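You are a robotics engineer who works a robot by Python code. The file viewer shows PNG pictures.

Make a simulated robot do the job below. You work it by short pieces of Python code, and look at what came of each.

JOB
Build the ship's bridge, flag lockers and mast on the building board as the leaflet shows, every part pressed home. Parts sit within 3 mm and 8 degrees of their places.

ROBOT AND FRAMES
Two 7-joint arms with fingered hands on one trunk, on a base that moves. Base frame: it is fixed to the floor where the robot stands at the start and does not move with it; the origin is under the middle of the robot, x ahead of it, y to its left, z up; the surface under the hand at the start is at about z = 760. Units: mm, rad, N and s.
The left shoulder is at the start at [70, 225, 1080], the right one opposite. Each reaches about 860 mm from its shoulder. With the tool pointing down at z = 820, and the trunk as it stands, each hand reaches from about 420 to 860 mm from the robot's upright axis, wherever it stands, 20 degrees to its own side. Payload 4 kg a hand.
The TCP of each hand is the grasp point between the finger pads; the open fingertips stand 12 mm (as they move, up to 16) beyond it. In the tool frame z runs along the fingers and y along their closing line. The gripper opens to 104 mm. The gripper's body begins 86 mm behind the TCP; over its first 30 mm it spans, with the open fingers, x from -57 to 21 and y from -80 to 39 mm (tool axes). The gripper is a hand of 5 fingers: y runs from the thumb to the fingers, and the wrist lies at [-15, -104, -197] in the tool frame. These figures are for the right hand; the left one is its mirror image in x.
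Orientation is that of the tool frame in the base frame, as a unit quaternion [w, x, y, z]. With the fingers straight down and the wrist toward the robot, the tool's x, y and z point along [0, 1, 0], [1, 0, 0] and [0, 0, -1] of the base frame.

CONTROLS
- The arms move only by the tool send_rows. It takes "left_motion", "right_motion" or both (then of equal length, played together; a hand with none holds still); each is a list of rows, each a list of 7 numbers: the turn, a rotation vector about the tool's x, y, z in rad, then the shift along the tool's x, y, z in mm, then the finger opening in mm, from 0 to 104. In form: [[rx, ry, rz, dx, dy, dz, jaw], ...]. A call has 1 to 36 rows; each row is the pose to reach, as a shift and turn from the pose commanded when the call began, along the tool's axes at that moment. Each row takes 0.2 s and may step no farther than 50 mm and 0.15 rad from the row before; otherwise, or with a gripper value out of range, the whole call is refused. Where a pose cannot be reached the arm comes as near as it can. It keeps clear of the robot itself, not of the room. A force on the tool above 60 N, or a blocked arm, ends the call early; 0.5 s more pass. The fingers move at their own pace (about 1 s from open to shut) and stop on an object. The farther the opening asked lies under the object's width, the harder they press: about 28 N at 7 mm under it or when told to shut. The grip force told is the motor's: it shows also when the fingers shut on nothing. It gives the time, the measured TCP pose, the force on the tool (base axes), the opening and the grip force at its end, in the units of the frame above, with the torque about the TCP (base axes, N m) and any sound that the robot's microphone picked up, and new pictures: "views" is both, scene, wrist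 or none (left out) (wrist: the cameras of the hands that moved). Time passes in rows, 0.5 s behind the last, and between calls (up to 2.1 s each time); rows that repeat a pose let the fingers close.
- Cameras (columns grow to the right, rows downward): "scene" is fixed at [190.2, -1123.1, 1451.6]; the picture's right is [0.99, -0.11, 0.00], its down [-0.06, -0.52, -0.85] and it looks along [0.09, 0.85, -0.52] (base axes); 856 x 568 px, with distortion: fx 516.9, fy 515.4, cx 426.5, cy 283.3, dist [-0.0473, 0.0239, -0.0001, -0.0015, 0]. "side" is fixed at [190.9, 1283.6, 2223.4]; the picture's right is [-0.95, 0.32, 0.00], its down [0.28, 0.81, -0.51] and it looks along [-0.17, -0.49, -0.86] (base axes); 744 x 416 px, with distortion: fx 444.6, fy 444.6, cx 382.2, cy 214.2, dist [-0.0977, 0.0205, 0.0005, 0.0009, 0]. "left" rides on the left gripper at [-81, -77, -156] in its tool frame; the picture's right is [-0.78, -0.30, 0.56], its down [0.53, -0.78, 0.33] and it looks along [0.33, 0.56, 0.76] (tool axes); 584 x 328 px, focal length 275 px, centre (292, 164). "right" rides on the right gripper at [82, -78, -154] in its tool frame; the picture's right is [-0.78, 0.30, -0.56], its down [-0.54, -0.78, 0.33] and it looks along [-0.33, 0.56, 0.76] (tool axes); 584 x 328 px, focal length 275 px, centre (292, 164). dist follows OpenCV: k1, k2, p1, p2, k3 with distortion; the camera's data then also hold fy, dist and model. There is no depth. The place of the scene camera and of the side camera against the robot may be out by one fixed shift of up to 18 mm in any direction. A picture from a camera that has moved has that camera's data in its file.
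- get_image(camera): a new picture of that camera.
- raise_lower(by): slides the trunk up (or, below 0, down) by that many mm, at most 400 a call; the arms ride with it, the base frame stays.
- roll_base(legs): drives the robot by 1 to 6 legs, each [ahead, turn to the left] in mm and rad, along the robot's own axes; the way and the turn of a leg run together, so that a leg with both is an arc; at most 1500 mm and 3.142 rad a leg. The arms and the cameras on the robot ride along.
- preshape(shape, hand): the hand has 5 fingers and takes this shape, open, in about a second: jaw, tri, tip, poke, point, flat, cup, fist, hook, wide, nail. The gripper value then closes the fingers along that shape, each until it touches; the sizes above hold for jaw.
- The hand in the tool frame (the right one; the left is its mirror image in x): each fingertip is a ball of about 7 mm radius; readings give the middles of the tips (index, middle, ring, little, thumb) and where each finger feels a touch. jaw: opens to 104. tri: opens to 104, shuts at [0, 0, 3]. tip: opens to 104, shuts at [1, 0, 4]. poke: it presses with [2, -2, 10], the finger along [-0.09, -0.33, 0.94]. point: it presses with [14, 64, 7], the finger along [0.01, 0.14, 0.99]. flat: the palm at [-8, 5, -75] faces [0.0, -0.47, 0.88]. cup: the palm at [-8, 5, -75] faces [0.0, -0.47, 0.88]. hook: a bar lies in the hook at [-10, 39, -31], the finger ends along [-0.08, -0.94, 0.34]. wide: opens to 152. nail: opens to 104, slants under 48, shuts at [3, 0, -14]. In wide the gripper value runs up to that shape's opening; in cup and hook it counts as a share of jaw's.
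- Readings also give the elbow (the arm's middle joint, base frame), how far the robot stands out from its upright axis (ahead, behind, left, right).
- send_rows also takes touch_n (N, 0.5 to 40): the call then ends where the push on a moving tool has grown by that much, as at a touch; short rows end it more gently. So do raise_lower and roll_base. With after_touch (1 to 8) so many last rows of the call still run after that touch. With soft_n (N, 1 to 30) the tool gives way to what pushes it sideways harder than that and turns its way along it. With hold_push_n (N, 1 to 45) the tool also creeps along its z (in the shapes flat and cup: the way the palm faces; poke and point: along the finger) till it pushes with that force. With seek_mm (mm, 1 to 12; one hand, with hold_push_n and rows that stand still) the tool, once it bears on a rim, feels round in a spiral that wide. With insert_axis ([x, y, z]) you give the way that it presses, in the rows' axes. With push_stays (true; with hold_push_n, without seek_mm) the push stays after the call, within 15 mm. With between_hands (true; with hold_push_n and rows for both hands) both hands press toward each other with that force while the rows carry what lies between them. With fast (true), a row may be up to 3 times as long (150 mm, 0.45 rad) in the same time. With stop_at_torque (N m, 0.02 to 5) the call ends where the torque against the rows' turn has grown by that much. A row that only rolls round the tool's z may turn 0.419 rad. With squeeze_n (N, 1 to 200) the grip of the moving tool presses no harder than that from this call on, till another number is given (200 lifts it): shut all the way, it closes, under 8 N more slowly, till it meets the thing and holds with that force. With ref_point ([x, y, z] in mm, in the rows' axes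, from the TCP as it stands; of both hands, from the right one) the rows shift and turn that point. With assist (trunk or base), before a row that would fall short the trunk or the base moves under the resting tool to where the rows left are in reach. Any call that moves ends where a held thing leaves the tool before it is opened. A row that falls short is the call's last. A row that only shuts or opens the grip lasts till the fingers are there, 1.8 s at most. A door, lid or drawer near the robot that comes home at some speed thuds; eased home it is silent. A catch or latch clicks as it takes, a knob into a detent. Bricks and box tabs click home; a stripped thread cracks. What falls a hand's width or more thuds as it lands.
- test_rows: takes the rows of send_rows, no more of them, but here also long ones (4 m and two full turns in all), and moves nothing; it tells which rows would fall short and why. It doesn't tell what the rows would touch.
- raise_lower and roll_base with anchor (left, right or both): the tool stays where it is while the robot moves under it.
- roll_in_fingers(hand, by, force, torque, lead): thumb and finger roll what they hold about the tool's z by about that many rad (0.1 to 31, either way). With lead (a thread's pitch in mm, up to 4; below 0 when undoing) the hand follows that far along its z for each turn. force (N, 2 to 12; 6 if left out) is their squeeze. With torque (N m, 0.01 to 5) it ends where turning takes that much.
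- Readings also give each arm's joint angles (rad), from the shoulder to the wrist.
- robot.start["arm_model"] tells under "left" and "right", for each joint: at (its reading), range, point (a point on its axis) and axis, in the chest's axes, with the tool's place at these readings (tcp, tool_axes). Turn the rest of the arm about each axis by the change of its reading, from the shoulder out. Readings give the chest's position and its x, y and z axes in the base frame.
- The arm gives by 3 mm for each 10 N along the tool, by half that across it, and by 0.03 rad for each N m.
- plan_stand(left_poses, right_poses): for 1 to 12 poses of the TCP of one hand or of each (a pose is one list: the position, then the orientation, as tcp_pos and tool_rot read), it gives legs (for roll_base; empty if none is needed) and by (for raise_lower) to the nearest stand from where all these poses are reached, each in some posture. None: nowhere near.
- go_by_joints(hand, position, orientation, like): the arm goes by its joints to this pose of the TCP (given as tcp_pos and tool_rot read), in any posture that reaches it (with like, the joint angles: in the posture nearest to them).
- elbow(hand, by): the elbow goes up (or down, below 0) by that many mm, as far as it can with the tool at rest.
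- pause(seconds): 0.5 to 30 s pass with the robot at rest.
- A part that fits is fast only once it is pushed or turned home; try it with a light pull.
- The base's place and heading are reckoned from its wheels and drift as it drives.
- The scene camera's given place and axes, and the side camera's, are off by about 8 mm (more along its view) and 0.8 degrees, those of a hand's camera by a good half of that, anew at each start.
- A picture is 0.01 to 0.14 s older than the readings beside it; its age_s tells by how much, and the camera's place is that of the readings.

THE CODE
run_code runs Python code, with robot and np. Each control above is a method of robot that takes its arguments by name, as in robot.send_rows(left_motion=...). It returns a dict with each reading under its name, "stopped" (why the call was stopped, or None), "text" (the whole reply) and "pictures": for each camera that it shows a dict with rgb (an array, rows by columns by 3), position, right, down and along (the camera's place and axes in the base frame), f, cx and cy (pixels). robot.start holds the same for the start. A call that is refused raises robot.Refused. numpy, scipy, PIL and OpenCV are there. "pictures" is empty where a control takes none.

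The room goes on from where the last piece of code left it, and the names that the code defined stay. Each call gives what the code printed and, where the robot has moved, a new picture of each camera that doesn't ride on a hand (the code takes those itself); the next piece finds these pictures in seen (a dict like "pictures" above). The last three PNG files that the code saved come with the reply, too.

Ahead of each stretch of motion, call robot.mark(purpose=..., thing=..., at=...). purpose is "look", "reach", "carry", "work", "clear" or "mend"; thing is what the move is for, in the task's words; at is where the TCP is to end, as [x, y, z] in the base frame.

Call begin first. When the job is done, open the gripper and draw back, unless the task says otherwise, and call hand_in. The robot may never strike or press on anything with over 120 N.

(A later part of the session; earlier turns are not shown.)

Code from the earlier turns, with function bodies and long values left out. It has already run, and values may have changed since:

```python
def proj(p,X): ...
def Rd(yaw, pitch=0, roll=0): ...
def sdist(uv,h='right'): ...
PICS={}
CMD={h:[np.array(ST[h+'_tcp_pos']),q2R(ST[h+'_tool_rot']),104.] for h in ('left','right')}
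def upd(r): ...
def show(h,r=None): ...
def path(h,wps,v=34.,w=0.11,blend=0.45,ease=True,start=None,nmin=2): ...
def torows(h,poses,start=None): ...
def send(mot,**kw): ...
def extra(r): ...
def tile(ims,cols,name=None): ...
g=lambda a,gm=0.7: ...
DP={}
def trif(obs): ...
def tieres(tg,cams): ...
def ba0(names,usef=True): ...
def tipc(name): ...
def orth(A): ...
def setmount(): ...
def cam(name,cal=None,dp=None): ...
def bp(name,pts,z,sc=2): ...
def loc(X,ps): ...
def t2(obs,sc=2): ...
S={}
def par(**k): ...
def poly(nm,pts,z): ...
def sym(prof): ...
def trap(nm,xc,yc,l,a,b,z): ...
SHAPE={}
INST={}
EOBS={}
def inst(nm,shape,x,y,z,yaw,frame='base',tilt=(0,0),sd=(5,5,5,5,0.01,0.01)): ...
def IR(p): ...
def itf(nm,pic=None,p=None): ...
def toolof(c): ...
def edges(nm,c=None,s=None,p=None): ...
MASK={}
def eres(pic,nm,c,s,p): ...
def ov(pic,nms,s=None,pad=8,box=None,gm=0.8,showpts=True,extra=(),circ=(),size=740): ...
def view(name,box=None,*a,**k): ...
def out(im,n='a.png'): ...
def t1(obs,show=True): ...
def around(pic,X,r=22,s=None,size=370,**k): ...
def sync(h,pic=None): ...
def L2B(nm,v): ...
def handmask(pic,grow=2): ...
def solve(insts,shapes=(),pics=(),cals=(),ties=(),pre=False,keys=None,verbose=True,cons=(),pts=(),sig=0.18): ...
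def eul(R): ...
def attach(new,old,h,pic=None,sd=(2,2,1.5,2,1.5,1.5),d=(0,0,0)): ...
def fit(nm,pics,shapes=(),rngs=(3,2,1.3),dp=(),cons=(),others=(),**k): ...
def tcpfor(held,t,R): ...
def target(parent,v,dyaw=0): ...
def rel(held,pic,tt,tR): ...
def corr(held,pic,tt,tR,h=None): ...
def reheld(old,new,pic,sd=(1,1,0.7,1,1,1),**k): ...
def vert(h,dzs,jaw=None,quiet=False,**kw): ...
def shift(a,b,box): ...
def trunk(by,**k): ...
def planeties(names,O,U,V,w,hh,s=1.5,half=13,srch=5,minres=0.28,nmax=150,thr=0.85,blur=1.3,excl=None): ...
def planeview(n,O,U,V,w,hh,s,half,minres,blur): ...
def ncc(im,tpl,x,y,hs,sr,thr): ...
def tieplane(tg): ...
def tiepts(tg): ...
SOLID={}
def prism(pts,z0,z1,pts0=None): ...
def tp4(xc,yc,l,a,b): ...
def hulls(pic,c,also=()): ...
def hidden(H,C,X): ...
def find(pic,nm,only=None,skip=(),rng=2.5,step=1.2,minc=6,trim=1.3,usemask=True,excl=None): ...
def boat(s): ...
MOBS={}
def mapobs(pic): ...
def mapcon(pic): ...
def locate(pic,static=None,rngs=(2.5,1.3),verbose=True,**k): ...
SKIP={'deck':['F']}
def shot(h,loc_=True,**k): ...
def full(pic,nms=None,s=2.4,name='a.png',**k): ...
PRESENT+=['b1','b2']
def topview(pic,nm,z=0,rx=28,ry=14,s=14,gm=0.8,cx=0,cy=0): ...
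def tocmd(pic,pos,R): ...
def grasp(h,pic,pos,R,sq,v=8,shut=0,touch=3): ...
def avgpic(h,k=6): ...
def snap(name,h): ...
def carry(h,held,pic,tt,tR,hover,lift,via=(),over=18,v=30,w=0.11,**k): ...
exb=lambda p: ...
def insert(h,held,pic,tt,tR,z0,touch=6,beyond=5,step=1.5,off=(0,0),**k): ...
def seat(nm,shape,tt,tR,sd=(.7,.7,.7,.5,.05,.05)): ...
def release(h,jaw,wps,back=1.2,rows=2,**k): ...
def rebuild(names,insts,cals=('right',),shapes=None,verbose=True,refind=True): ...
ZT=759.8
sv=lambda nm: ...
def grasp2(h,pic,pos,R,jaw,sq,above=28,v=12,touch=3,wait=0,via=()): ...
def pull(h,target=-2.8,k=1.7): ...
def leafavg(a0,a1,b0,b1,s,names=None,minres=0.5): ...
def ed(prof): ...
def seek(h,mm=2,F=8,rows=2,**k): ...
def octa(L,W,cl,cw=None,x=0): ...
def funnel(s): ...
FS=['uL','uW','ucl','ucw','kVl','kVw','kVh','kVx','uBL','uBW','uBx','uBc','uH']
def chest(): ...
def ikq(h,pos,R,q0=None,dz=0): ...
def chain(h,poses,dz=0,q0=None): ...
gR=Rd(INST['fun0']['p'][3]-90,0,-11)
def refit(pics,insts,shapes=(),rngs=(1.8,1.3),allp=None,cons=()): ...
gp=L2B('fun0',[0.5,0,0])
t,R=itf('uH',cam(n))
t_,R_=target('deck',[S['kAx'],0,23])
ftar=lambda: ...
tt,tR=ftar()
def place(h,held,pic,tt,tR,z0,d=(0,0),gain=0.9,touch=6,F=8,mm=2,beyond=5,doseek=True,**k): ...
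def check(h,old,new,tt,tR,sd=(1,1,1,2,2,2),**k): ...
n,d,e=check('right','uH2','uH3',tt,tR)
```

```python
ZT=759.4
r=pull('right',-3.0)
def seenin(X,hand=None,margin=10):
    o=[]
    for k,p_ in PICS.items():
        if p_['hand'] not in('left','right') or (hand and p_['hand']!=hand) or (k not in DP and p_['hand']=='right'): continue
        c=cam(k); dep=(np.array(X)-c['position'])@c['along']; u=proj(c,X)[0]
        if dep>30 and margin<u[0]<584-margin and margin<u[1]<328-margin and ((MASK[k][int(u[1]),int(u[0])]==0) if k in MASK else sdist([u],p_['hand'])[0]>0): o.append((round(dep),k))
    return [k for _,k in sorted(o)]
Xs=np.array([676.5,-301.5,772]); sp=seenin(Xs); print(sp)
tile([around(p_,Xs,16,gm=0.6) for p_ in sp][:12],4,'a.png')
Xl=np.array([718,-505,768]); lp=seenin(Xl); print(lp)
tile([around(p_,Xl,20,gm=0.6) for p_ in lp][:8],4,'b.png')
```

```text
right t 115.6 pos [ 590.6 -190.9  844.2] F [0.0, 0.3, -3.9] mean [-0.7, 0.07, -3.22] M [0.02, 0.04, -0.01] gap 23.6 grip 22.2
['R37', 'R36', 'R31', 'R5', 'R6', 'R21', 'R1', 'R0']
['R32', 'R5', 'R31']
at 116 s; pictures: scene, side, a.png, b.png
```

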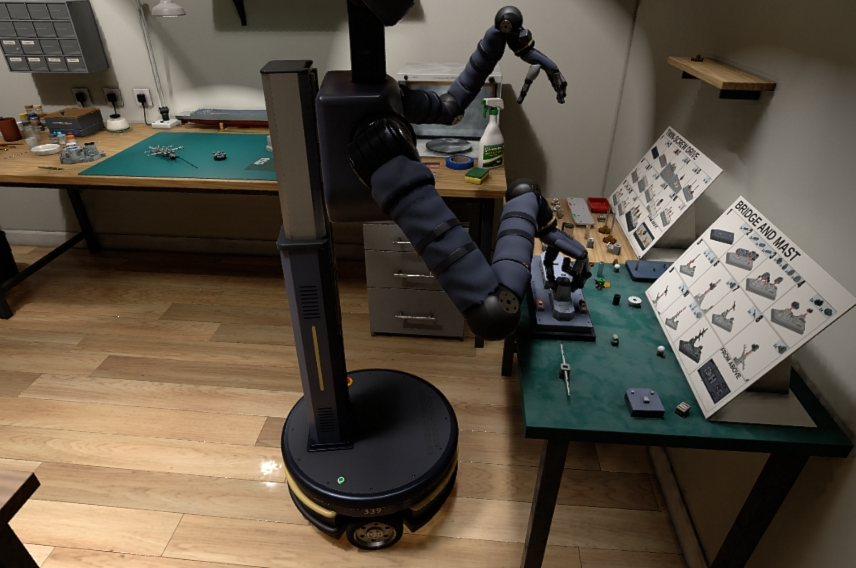

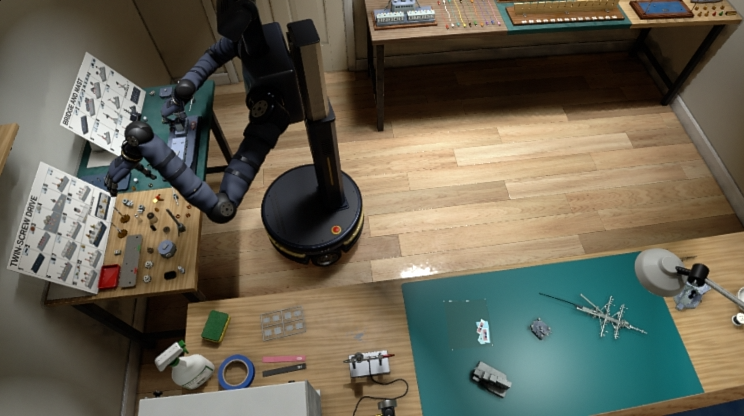

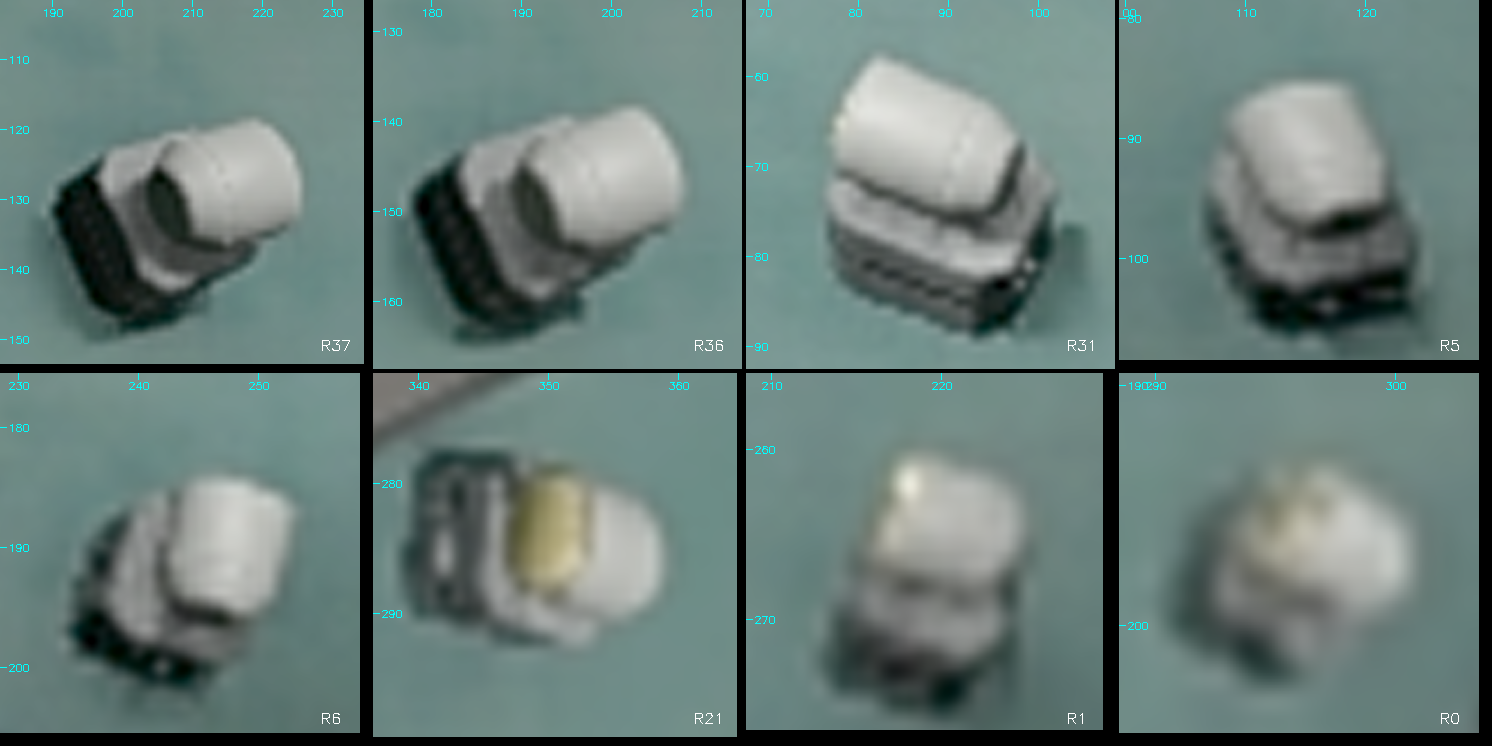

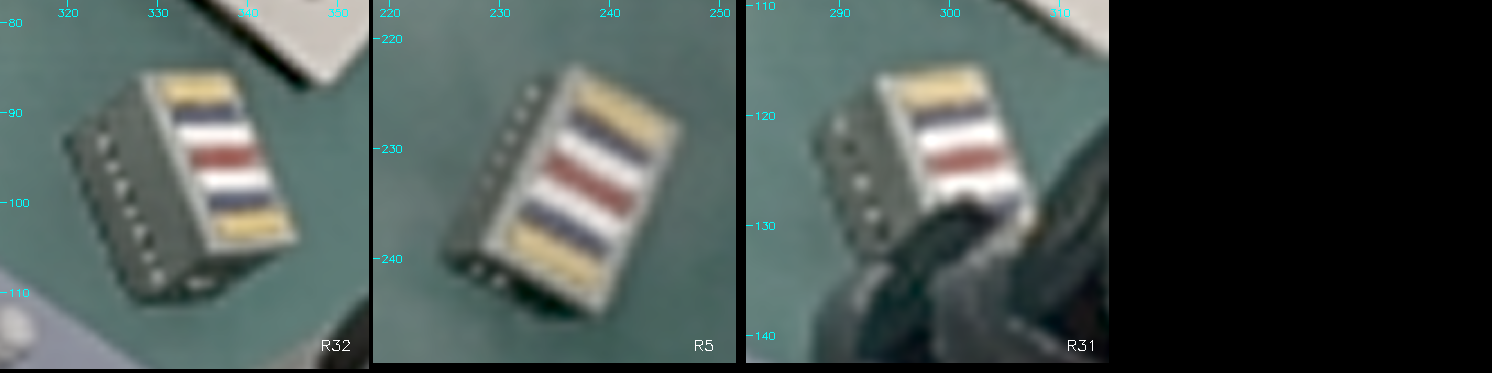

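```python
def edges(nm,c=None,s=None,p=None):
    fr=INST[nm]['frame']; t,R=itf(nm,c if (c is not None and c['hand']==fr) else None,p); o={}
    for k,v in SHAPE[INST[nm]['shape']](s or S).items():
        if not isinstance(v[0],str): o[k]=(R@v[0]+t,R@v[1]+t); continue
        if c is None: continue
        if v[0]=='cyl':
            a,b,r=R@np.array(v[1],float)+t,R@np.array(v[2],float)+t,v[3]; d=(b-a)/np.linalg.norm(b-a); w=c['position']-a; w=w-d*(w@d); D=np.linalg.norm(w); w/=D; u=np.cross(d,w)
            for sg,x in((1,'a'),(-1,'b')):
                off=r*(w*r/D+sg*u*np.sqrt(1-(r/D)**2)); o[k+x]=(a+off,b+off)
        if v[0]=='sph':
            a,r=R@np.array(v[1],float)+t,v[2]; w=c['position']-a; D=np.linalg.norm(w); w/=D; u=np.cross([0,0,1.],w); u/=np.linalg.norm(u); vv=np.cross(w,u)
            rr=r*np.sqrt(1-(r/D)**2); a=a+w*r*r/D
            for i in range(16):
                th=(i+.5)*np.pi/8; e=u*np.cos(th)+vv*np.sin(th); f=-u*np.sin(th)+vv*np.cos(th)
                if len(v)>3 and np.sin(th)<v[3]: continue
                o[f'{k}{i}']=(a+rr*e-f*rr*0.2,a+rr*e+f*rr*0.2)
    return o
def full(pic,nms=None,s=2.4,name='a.png',**k):
    c=cam(pic); L=[e for nm in (nms if nms is not None else PICS[pic]['present']) for kk,e in edges(nm,c).items() if min((e[0]-c['position'])@c['along'],(e[1]-c['position'])@c['along'])>30 and not any(kk.startswith(x) for x in PICS[pic].get('skip',{}).get(INST[nm]['shape'],[]))]
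    out(view(pic,None,s,lines=L,**k),name)
def ring(nm,cen,r,ax='z',N=12):
    th=(np.arange(N+1)+.5)*2*np.pi/N; rr=r*1.017
    P_=[np.array(cen)+rr*np.array({'z':(np.cos(t),np.sin(t),0),'x':(0,np.cos(t),np.sin(t))}[ax]) for t in th]
    return {f'{nm}{i}':(P_[i],P_[i+1]) for i in range(N)}
par(sL=(14,1),sW=(14,1),sc=(2,1),sH=(9,2),sdr=(5,1),sdz=(5.5,2),sd0=(-5.5,2),sd1=(5.5,2),sdr0=(4,1))
def slight(s):
    O=octa(s['sL'],s['sW'],s['sc'])
    return {**poly('t',O,0),**poly('f',O,-s['sH']),'d':('cyl',(s['sd0']+2.5,0,s['sdz']),(s['sd1'],0,s['sdz']),s['sdr']),**ring('cf',(s['sd1'],0,s['sdz']),s['sdr'],'x'),**ring('cb',(s['sd0'],0,s['sdz']),s['sdr0'],'x')}
SHAPE['sl']=slight
SOLID['sl']=lambda s:[prism(octa(s['sL'],s['sW'],s['sc']),-s['sH'],0),np.array([(x,r*np.cos(t),s['sdz']+r*np.sin(t)) for x,r in((s['sd0'],s['sdr0']),(s['sd0']+2.5,s['sdr']),(s['sd1'],s['sdr'])) for t in np.arange(12)*np.pi/6])]
a=t1({'R37':(206,130),'R36':(191.5,148),'R31':(97,71.5),'R5':(118,96.3)}); b=t1({'R21':(350,284),'R1':(217,263.5),'R0':(295.5,194)}); m=(a+b)/2
inst('sl0','sl',m[0],m[1],ZT+9,np.degrees(np.arctan2(*(b-a)[[1,0]])),sd=(3,3,2,15,.01,.01)); print(INST['sl0']['p'])
SS=['sL','sW','sc','sH','sdr','sdz','sd0','sd1','sdr0']
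fit('sl0',sp[:6],SS,rngs=(2.5,2,1.5,1.2),trim=0.7,cons=[lambda s,ps,c:(ps['sl0'][2]-s['sH']-ZT)/0.2])
par(lL=(13,1),lW=(20,1),lH=(13,2),lf=(9.5,1),ls=(2.6,.5))
def locker(s):
    O=tp4(0,0,s['lL'],s['lW'],s['lW'])
    return {**poly('t',O,0),**poly('f',O,-s['lH']),**{f'v{i}':(np.r_[O[i],0],np.r_[O[i],-s['lH']]) for i in range(4)},
       **{f'g{i}':(np.array([-s['lf']/2,y*s['ls'],.3]),np.array([s['lf']/2,y*s['ls'],.3])) for i,y in enumerate((-2.5,-1.5,-.5,.5,1.5,2.5))}}
SHAPE['lock']=locker; SOLID['lock']=lambda s:[prism(tp4(0,0,s['lL'],s['lW'],s['lW']),-s['lH'],0)]
c1=t1({'R32':(328,85.5),'R5':(237,222.3),'R31':(293.3,116.3)}); c2=t1({'R32':(338,85.5),'R5':(246.7,228),'R31':(302.7,115.5)}); c3=t1({'R32':(345.7,104),'R5':(239.5,245.3)}); c4=t1({'R32':(335.8,105.7),'R5':(228.5,239.3)})
m=(c1+c2+c3+c4)/4; dd=c2-c1+c3-c4; inst('lk0','lock',*m,np.degrees(np.arctan2(dd[1],dd[0])),sd=(3,3,2,15,.01,.01))
LS=['lL','lW','lH','ls']
fit('lk0',lp,LS,rngs=(1.5,1.2,1.0),trim=0.7,cons=[lambda s,ps,c:(ps['lk0'][2]-s['lH']-ZT)/0.2])
par(kLx=(-46.2,1),kLy=(16,1),kLl=(4.5,1),kLw=(9.5,1),kLh=(4.2,.5))
_fdh=SHAPE['fdh']
SHAPE['fdh']=lambda s:{**_fdh(s),**trap('L',s['kLx'],s['kLy'],s['kLl'],s['kLw'],s['kLw'],s['kLh']),**trap('M',s['kLx'],-s['kLy'],s['kLl'],s['kLw'],s['kLw'],s['kLh'])}
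ks=[('R5','fdh0'),('R6','fdh0'),('R19','fdh'),('R21','fdh'),('R33','fdh'),('R35','fdh'),('R38','fdh'),('R29','fdh')]
for rg in (1.8,1.1):
    for k in ks: find(*k,rng=rg,trim=0.8)
    solve([],['kLx','kLy','kLl','kLw','kLh'],keys=ks)
tile([ov(p_,['sl0'],size=370,pad=3,gm=0.6,showpts=False) for p_ in sp[:6]]+[ov(p_,['lk0'],size=370,pad=3,gm=0.6,showpts=False) for p_ in lp[:2]]+[around(p_,L2B('fdh',[-46,0,3]),28,lines=list(edges('fdh').values())) for p_ in ['R19','R33','R38','R21']],4,'a.png')
```

```text
[ 676.9 -307.   776.9] err 0.65
[ 677.9 -294.5  777.3] err 0.92
[ 677.4 -300.7  768.4   85.1    0.     0. ]
i sl0 [677.53, -301.81, 770.07, 90.41, 0.0, -0.0] sd [0.02, 0.04, 0.07, 0.24, 0.01, 0.01]
sL=13.9(0.1) sW=14.1(0.1) sc=2.1(0.1) sH=10.5(0.1) sdr=5.1(0.0) sdz=6.0(0.1) sd0=-5.1(0.0) sd1=6.1(0.1) sdr0=3.5(0.0) 
rms {'R37:sl0': 0.16, 'R36:sl0': 0.2, 'R31:sl0': 0.21, 'R5:sl0': 0.22, 'R6:sl0': 0.16, 'R21:sl0': 0.33}
[ 725.  -493.1  772.5] err 0.16
[ 731.5 -505.6  773.8] err 0.03
[ 713.2 -517.4  773.2] err 0.41
[ 705.3 -504.4  772.3] err 0.07
i lk0 [718.43, -504.7, 773.25, -59.19, -0.0, -0.0] sd [0.07, 0.05, 0.09, 0.25, 0.01, 0.01]
lL=15.1(0.1) lW=22.1(0.1) lH=14.0(0.1) ls=2.8(0.0) 
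rms {'R32:lk0': 0.13, 'R5:lk0': 0.13, 'R31:lk0': 0.12}
kLx=-45.9(0.0) kLy=16.0(0.0) kLl=4.5(0.0) kLw=9.5(0.0) kLh=4.3(0.0) 
rms {'R5:fdh0': 0.07, 'R6:fdh0': 0.07, 'R19:fdh': 0.05, 'R21:fdh': 0.06, 'R33:fdh': 0.07, 'R35:fdh': 0.07, 'R38:fdh': 0.07, 'R29:fdh': 0.14}
kLx=-45.9(0.0) kLy=16.1(0.0) kLl=4.5(0.0) kLw=9.5(0.0) kLh=4.3(0.0) 
rms {'R5:fdh0': 0.07, 'R6:fdh0': 0.07, 'R19:fdh': 0.06, 'R21:fdh': 0.06, 'R33:fdh': 0.08, 'R35:fdh': 0.07, 'R38:fdh': 0.08, 'R29:fdh': 0.13}
at 116 s; pictures: a.png
```

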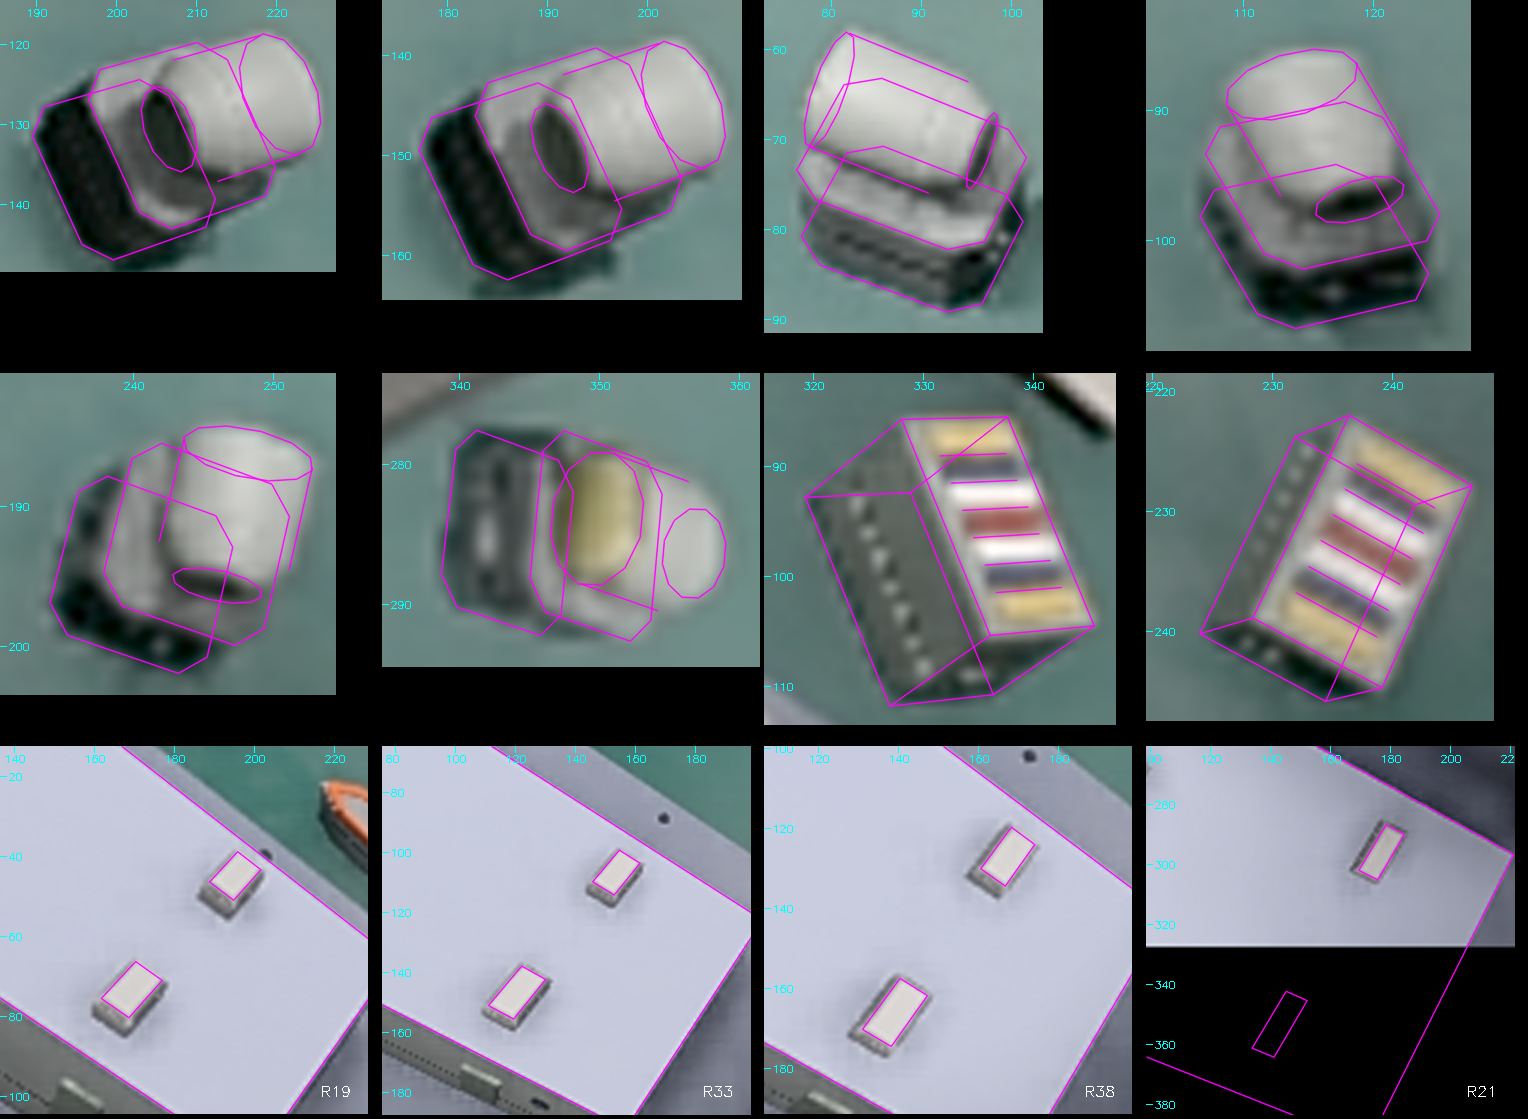

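```python
tt,tR=ftar(); tt[2]+=0.6; seat('fun','fun',tt,tR); INST['fun']['mark']=False; SKIP['adh']=['U']; PRESENT+=['lk0','sl0']; INST['sl0']['mark']=False
for k in('boatS','boatP'): INST[k]['mark']=False
gp=L2B('lk0',[-0.5,0,0]); gp[2]=ZT+13.8; gR=Rd(INST['lk0']['p'][3])
sync('right'); p,R,_=CMD['right']; p=p-[0,0,1.2]
chain('right',[(p,R),(gp,gR),(L2B('fdh',[-46,-16,14]),Rd(79))])
robot.mark(purpose='clear',thing='funnel',at=(p+[0,0,45]).tolist())
ps=[(p,R,46)]*2+path('right',[(p+[0,6,52],R,46),(gp+[-30,40,85],gR,36),(gp+[0,0,55],gR,28),(gp+[0,0,30],gR,28)],start=[p,R,46],v=34,w=0.12)
print(len(ps),robot.test_rows(right_motion=torows('right',ps))['text'][:60])
robot.mark(purpose='reach',thing='flag locker',at=gp.tolist())
r=send({'right':ps}); show('right'); extra(r)
n=shot('right'); full(n)
```

```text
[ 591. -191.  843.] [-10.6   0.5 -11.1] err 0 margin 0.17 [0.83, 0.77, -1.18, 2.24, 0.37, -1.83, 1.29] elbow [ 400. -442.  991.]
   [ 718. -504.  773.] [-59.2  -0.    0. ] err 0 margin 0.78 [0.99, 1.04, -1.29, 1.39, 0.65, -1.23, 1.58] elbow [ 365. -502. 1059.]
   [ 623. -105.  831.] [79. -0.  0.] err 0 margin 0.71 [1.12, 0.82, -1.38, 1.81, 1.55, -0.93, -0.52] elbow [ 427. -454. 1054.]
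17 every row is in reach
right fingertips at the last pose, as 
right t 119.5 pos [ 718.2 -505.2  803.9] ypr [-59.    0.    0.1] F [0.5, -1.1, 0.0] M [0.04, 0.04, 0.03] gap 26.9 grip 0.0 stopped None
   q [0.604, 0.885, -0.543, 1.438, 0.387, -1.45, 1.267] chest [139.2, -1.3, 1154.4]
  >> right joints allow a turn about the tool's z of: [1.396, -2.269]
d R40 [0.85, 1.95, -2.27, 0.62, 0.98, 0.37] sd [0.66, 0.73, 0.61, 0.15, 0.13, 0.11]
rms {'R40:lk0': 0.18}
map 17 0.08
true-cmd [0.71, 0.74, 1.0] [0.07, -0.02, 0.27]
at 119 s; pictures: scene, side, a.png
```

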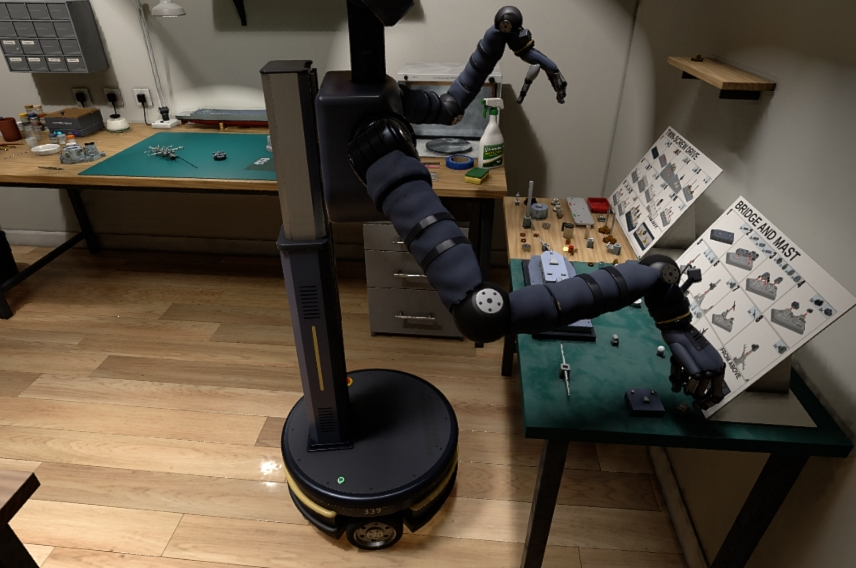

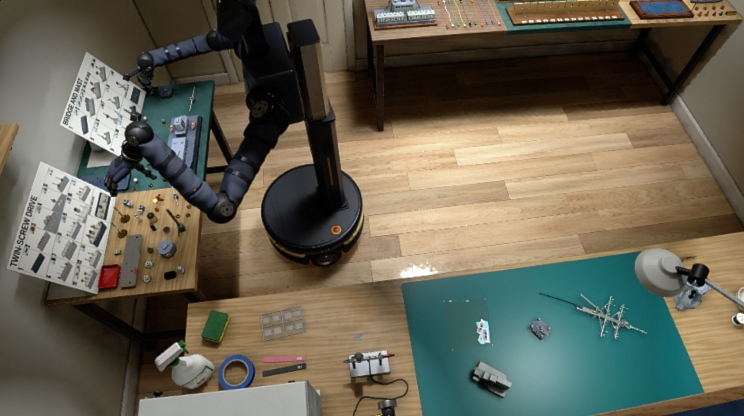

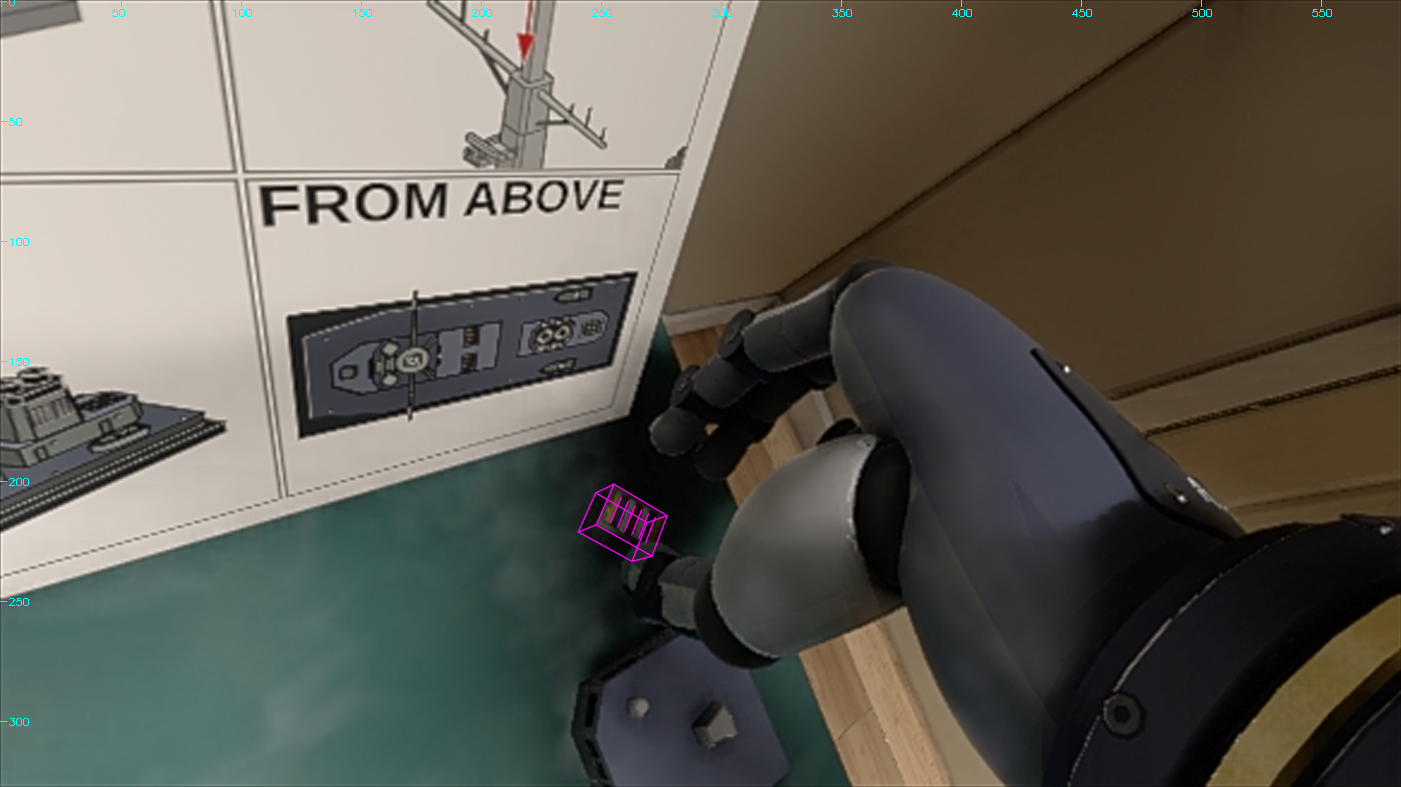

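```python
gp=L2B('lk0',[-0.5,0.3,0]); gp[2]=ZT+14.2
grasp2('right',n,gp,gR,28,12,above=15,v=8)
PRESENT.remove('lk0')
n=shot('right'); attach('kH','lk0','right',n,sd=(2,2,.5,4,1.5,1.5)); fit('kH',[n],rngs=(2.5,1.5,1.2),trim=0.7,minc=3); t,R=itf('kH',cam(n)); print(t,eul(R))
tile([ov(n,['kH'],pad=15,gm=0.4),g(leafavg(314,420,14,66,7,minres=0.9),0.6)],2,'a.png')
```

```text
right t 122.4 pos [ 719.2 -505.   774.5] ypr [-59.    0.    0.1] F [0.2, 0.2, -0.1] M [0.01, -0.04, -0.01] gap 11.6 grip 12.1 stopped None
   q [0.571, 0.855, -0.553, 1.386, 0.354, -1.384, 1.285] chest [139.3, -1.4, 1154.3]
  >> right joints allow a turn about the tool's z of: [1.396, -2.094]
tips [[9.2, 12.4, 4.5], [-9.0, 13.2, 2.6], [-24.9, -6.8, -56.3], [-36.0, -8.8, -63.7], [-0.1, -12.8, 3.2]] touch [[8.2, 7.2, 4.1], [-9.2, 8.0, 2.8], None, None, [0.0, -7.6, 3.2]]
d R41 [0.6, 0.72, -0.54, -0.08, 0.89, -0.96] sd [0.81, 0.83, 0.71, 0.14, 0.14, 0.15]
rms {}
map 12 0.12
true-cmd [0.92, 1.18, 0.68] [0.18, -0.02, 0.42]
i kH [0.62, -1.14, 0.31, 3.65, 1.69, 0.3] sd [0.19, 0.18, 0.4, 0.45, 0.41, 0.34]
rms {'R41:kH': 0.26}
[ 718.  -504.8  773.6] [-55.4   1.7   0.5]
[('R40', np.float64(1.04)), ('R41', np.float64(1.22))]
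at 122 s; pictures: scene, side, a.png
```

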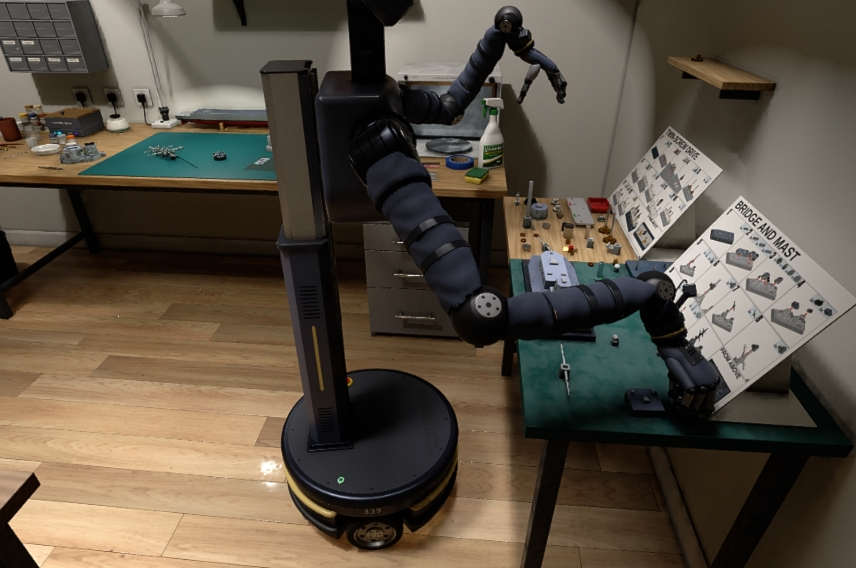

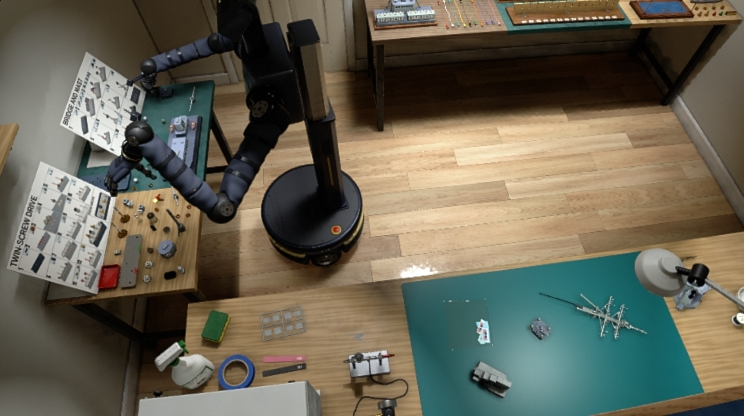

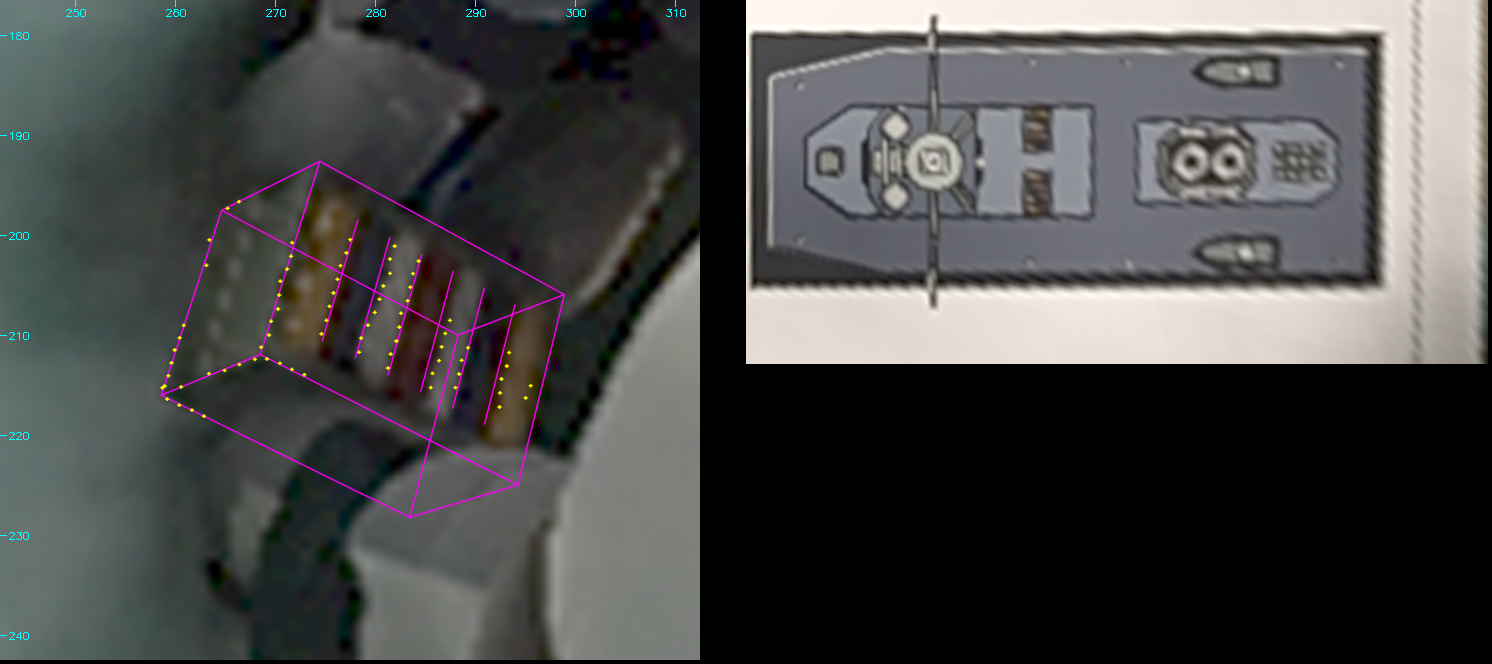

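```python
sync('right',n)
tt,tR=target('fdh',[S['kLx'],-S['kLy'],S['lH']])
robot.mark(purpose='carry',thing='flag locker',at=tcpfor('kH',tt,tR)[0].tolist())
PRESENT.append('kH')
carry('right','kH',n,tt,tR,9,830,via=[([672,-330,900],Rd(5))],over=55,v=30,w=0.125)
n=shot('right')
reheld('kH','kH2',n,sd=(1,1,.5,3,2,2),rngs=(2,1.4,1.1),trim=0.7,minc=4); d,e=rel('kH2',n,tt,tR)
tile([ov(n,['kH2'],pad=15,gm=0.5),ov(n,['kH2','fdh'],box=(180,90,400,310),gm=0.6,showpts=False)],2,'a.png')
```

```text
right t 127.8 pos [ 621.7 -106.2  838.2] ypr [75.1  1.9  0.1] F [0.6, 0.0, 0.3] M [0.0, -0.04, -0.01] gap 10.6 grip 12.3 stopped None
   q [0.71, 0.693, -0.806, 1.841, 1.309, -1.229, -0.506] chest [139.2, -1.8, 1153.7]
  >> right joints allow a turn about the tool's z of: [1.745, -2.793]
tips [[9.2, 12.4, 4.5], [-8.2, 13.4, 2.8], [-25.4, -4.9, -65.4], [-36.8, -4.6, -71.2], [0.3, -12.7, 2.8]] touch [[8.7, 7.4, 3.9], [-8.8, 7.6, 2.7], None, None, [0.5, -6.6, 2.9]]
d R42 [0.34, 1.51, 0.3, 1.33, -0.2, 0.24] sd [0.51, 0.56, 0.43, 0.12, 0.1, 0.12]
rms {'R42:deck': 0.06, 'R42:fdh': 0.08, 'R42:adh': 0.05}
true-cmd [1.14, -1.06, -1.84] [-0.11, 0.1, 0.31]
i kH2 [1.2, -0.84, 0.29, 3.21, 0.5, -0.04] sd [0.19, 0.18, 0.38, 0.48, 0.42, 0.35]
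rms {'R42:kH2': 0.29}
part - target (target axes): [-0.22, -1.05, 7.16] yaw,pitch,roll [-0.54, -1.3, -0.02]
at 128 s; pictures: scene, side, a.png
```

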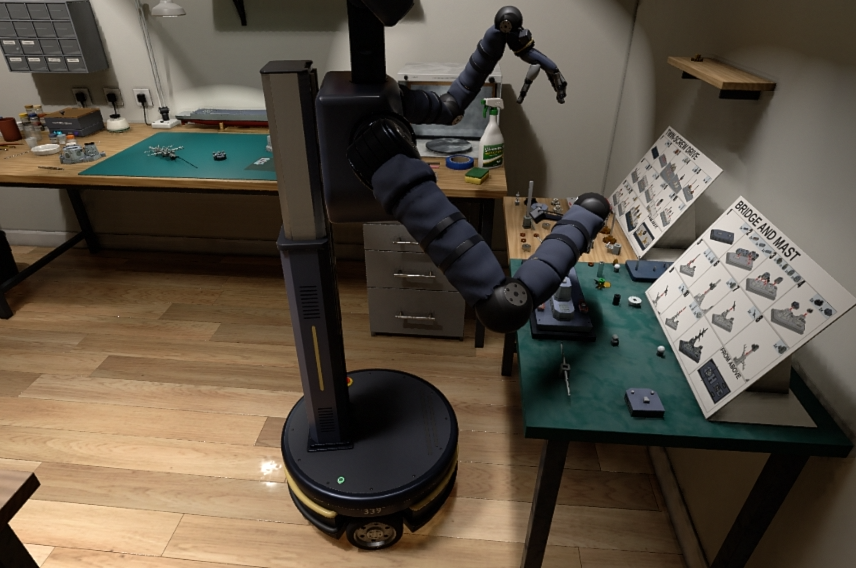

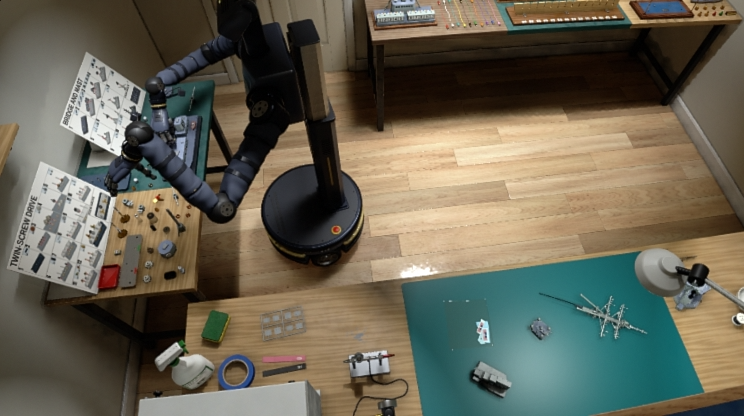

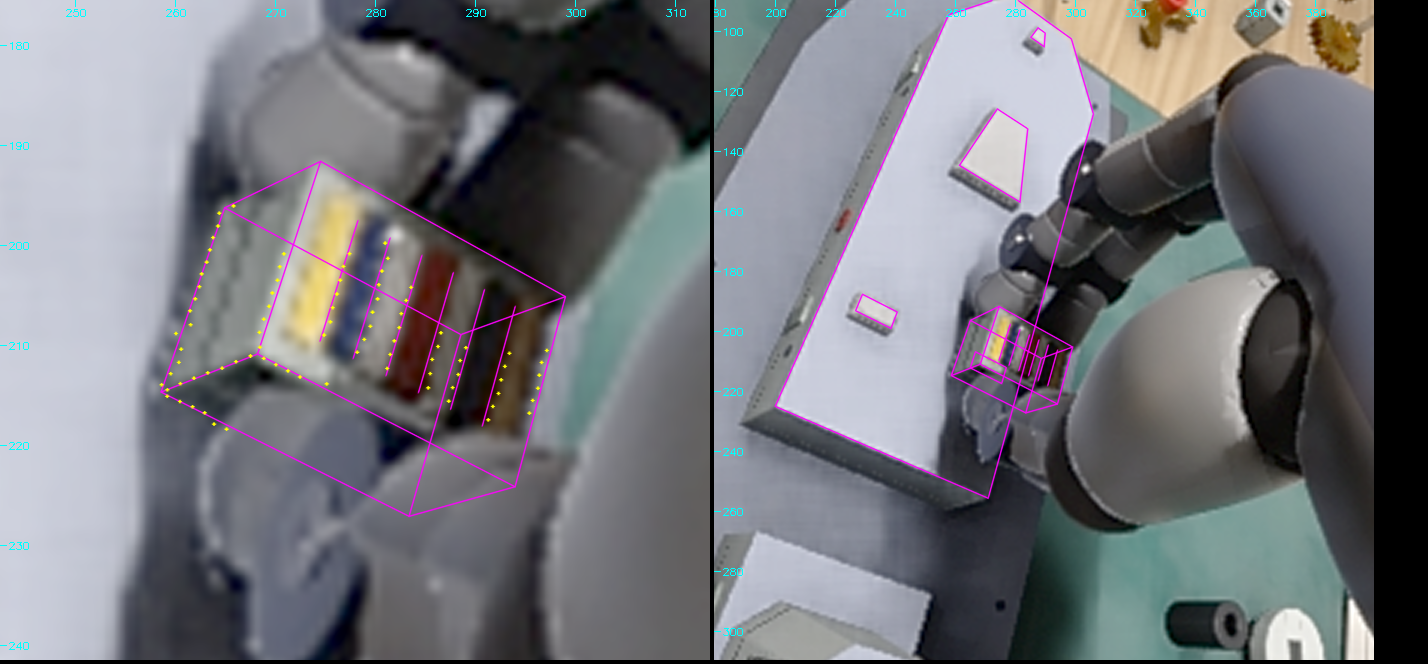

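```python
par(lfz=(1,1))
def locker(s):
    O=tp4(0,0,s['lL'],s['lW'],s['lW'])
    return {**poly('t',O,0),**poly('f',O,-s['lH']),**{f'v{i}':(np.r_[O[i],0],np.r_[O[i],-s['lH']]) for i in range(4)}}
SHAPE['lock']=locker
for k in list(EOBS):
    if INST[k[1]]['shape']=='lock': EOBS[k]={e:v for e,v in EOBS[k].items() if e[0]!='g'}
fit('lk0',lp+['R40'],['lL','lW','lH'],rngs=(1.2,1.0),trim=0.7,minc=3,cons=[lambda s,ps,c:(ps['lk0'][2]-s['lH']-ZT)/0.2])
exk=lambda p:((p[:,1]>213.5)&(p[:,0]>263))|((p[:,1]>219)&(p[:,0]>275))
reheld('kH','kH2',n,sd=(1,1,.4,2,1.5,1.5),rngs=(2,1.4,1.1),trim=0.9,minc=4,usemask=False,excl=exk); tt,tR=target('fdh',[S['kLx'],-S['kLy'],S['lH']]); d,e=rel('kH2',n,tt,tR)
out(ov(n,['kH2'],pad=15,gm=0.5))
```

```text
i lk0 [718.43, -504.82, 773.05, -59.2, -0.0, 0.0] sd [0.04, 0.04, 0.07, 0.2, 0.01, 0.01]
lL=14.9(0.1) lW=22.1(0.1) lH=13.9(0.1) 
rms {'R32:lk0': 0.17, 'R5:lk0': 0.1, 'R31:lk0': 0.09, 'R40:lk0': 0.13}
i kH2 [1.32, -0.7, -0.13, 3.63, 0.27, -0.83] sd [0.16, 0.14, 0.31, 0.25, 0.4, 0.33]
rms {'R42:kH2': 0.1}
part - target (target axes): [-0.08, -0.92, 6.83] yaw,pitch,roll [-0.11, -1.54, -0.82]
at 128 s; pictures: a.png
```

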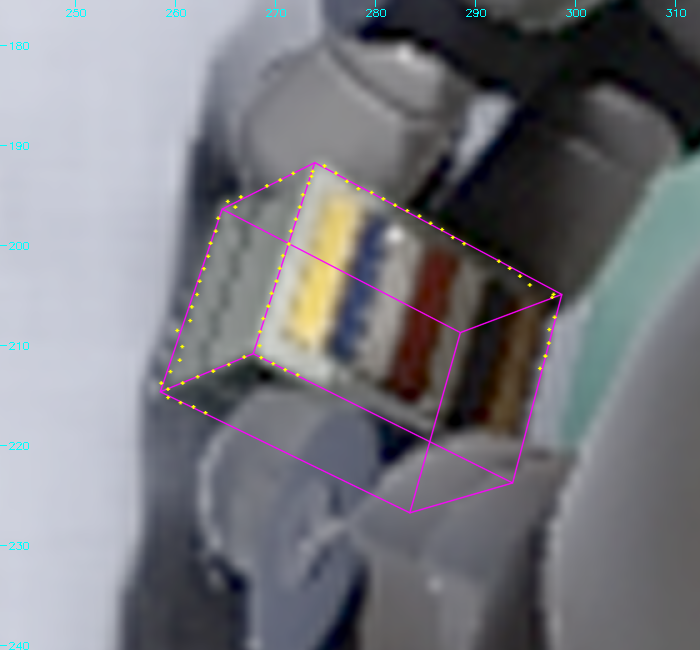

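```python
robot.mark(purpose='work',thing='flag locker',at=tcpfor('kH2',tt,tR)[0].tolist())
r=place('right','kH2',n,tt,tR,5.8,d,gain=0.85,touch=5.5,F=7)
n,d,e=check('right','kH2','kH3',tt,tR,rngs=(2,1.4,1.1),trim=0.9,minc=4,usemask=False,excl=exk)
```

```text
right t 129.7 pos [ 621.8 -104.9  830.8] ypr [74.9  0.3  0.7] F [-0.4, -1.0, 4.7] M [0.02, 0.01, 0.03] gap 10.3 grip 11.9 stopped None
   q [0.717, 0.677, -0.826, 1.824, 1.29, -1.244, -0.497] chest [139.1, -0.4, 1153.5]
  >> right joints allow a turn about the tool's z of: [1.745, -2.793]
  >> heard: snap
by the readings the part is -0.6 above its seat
i kH3 [1.01, -0.66, 0.13, 2.23, -0.88, -1.4] sd [0.24, 0.2, 0.47, 0.32, 0.5, 0.32]
rms {'R43:kH3': 0.09}
part - target (target axes): [0.3, -0.17, -0.45] yaw,pitch,roll [-1.61, -1.07, -0.75]
at 130 s; pictures: scene, side
```

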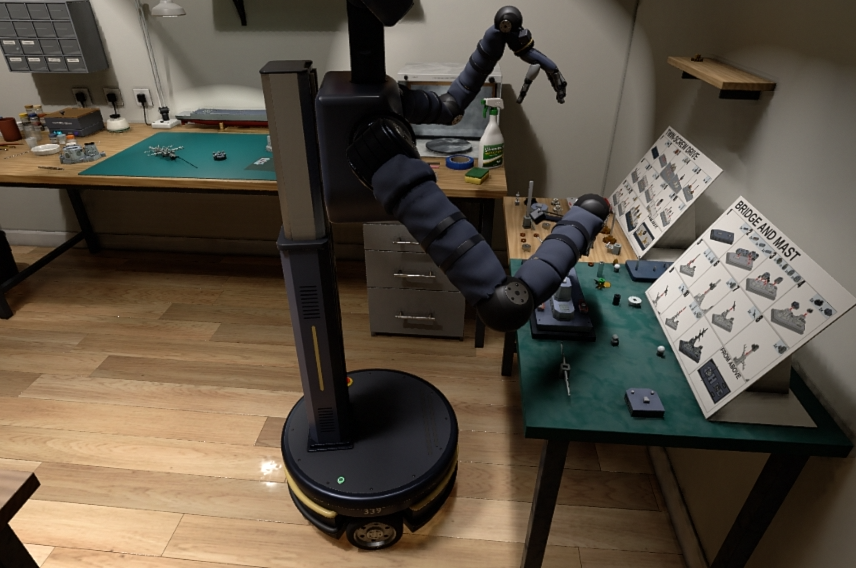

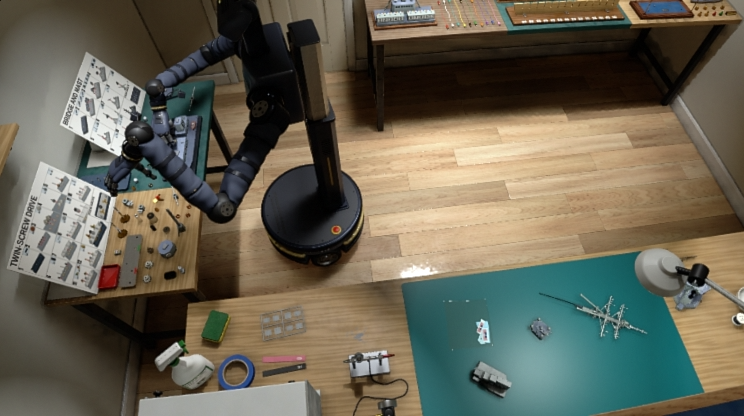

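```python
r=pull('right',-2.5)
assert r['right_mean force'][2]<-1.2
seat('lkS','lock',tt,tR); INST['lkS']['mark']=False; SKIP['fdh']=['M']
gp=L2B('sl0',[0,0.3,0]); gp[2]=ZT+13.6; gR=Rd(INST['sl0']['p'][3]-90)
robot.mark(purpose='clear',thing='flag locker',at=(CMD['right'][0]+[0,0,45]).tolist())
r=release('right',28,[([672,-200,895],Rd(35),40),(gp+[3,0,72],gR,60)],rows=2,up=55,v=32,w=0.125)
robot.mark(purpose='reach',thing='searchlight',at=gp.tolist())
r=upd(robot.preshape(shape='tip',hand='right')); CMD['right'][2]=104
n=shot('right'); full(n)
```

```text
right t 130.6 pos [ 622.5 -103.9  831.4] F [-0.1, -0.4, -3.7] mean [-0.34, 0.28, -1.99] M [0.03, -0.03, -0.01] gap 10.1 grip 12.3
right t 134.3 pos [ 681.6 -302.4  844.6] ypr [ 0.2 -0.3 -0.3] F [0.9, -1.0, 0.8] M [0.01, -0.03, -0.01] gap 60.0 grip 0.0 stopped None
   q [0.538, 0.955, -0.611, 1.934, 0.691, -1.257, 0.675] chest [139.8, -1.1, 1155.0]
  >> right joints allow a turn about the tool's z of: [1.047, -3.491]
d R44 [-1.11, 0.86, 1.81, -0.18, -0.44, -0.0] sd [0.6, 0.47, 0.25, 0.12, 0.09, 0.18]
rms {'R44:deck': 0.08, 'R44:adh': 0.07}
map 48 0.03
true-cmd [0.95, -0.09, -0.33] [-0.1, -0.33, -0.33]
at 138 s; pictures: scene, side, a.png
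```

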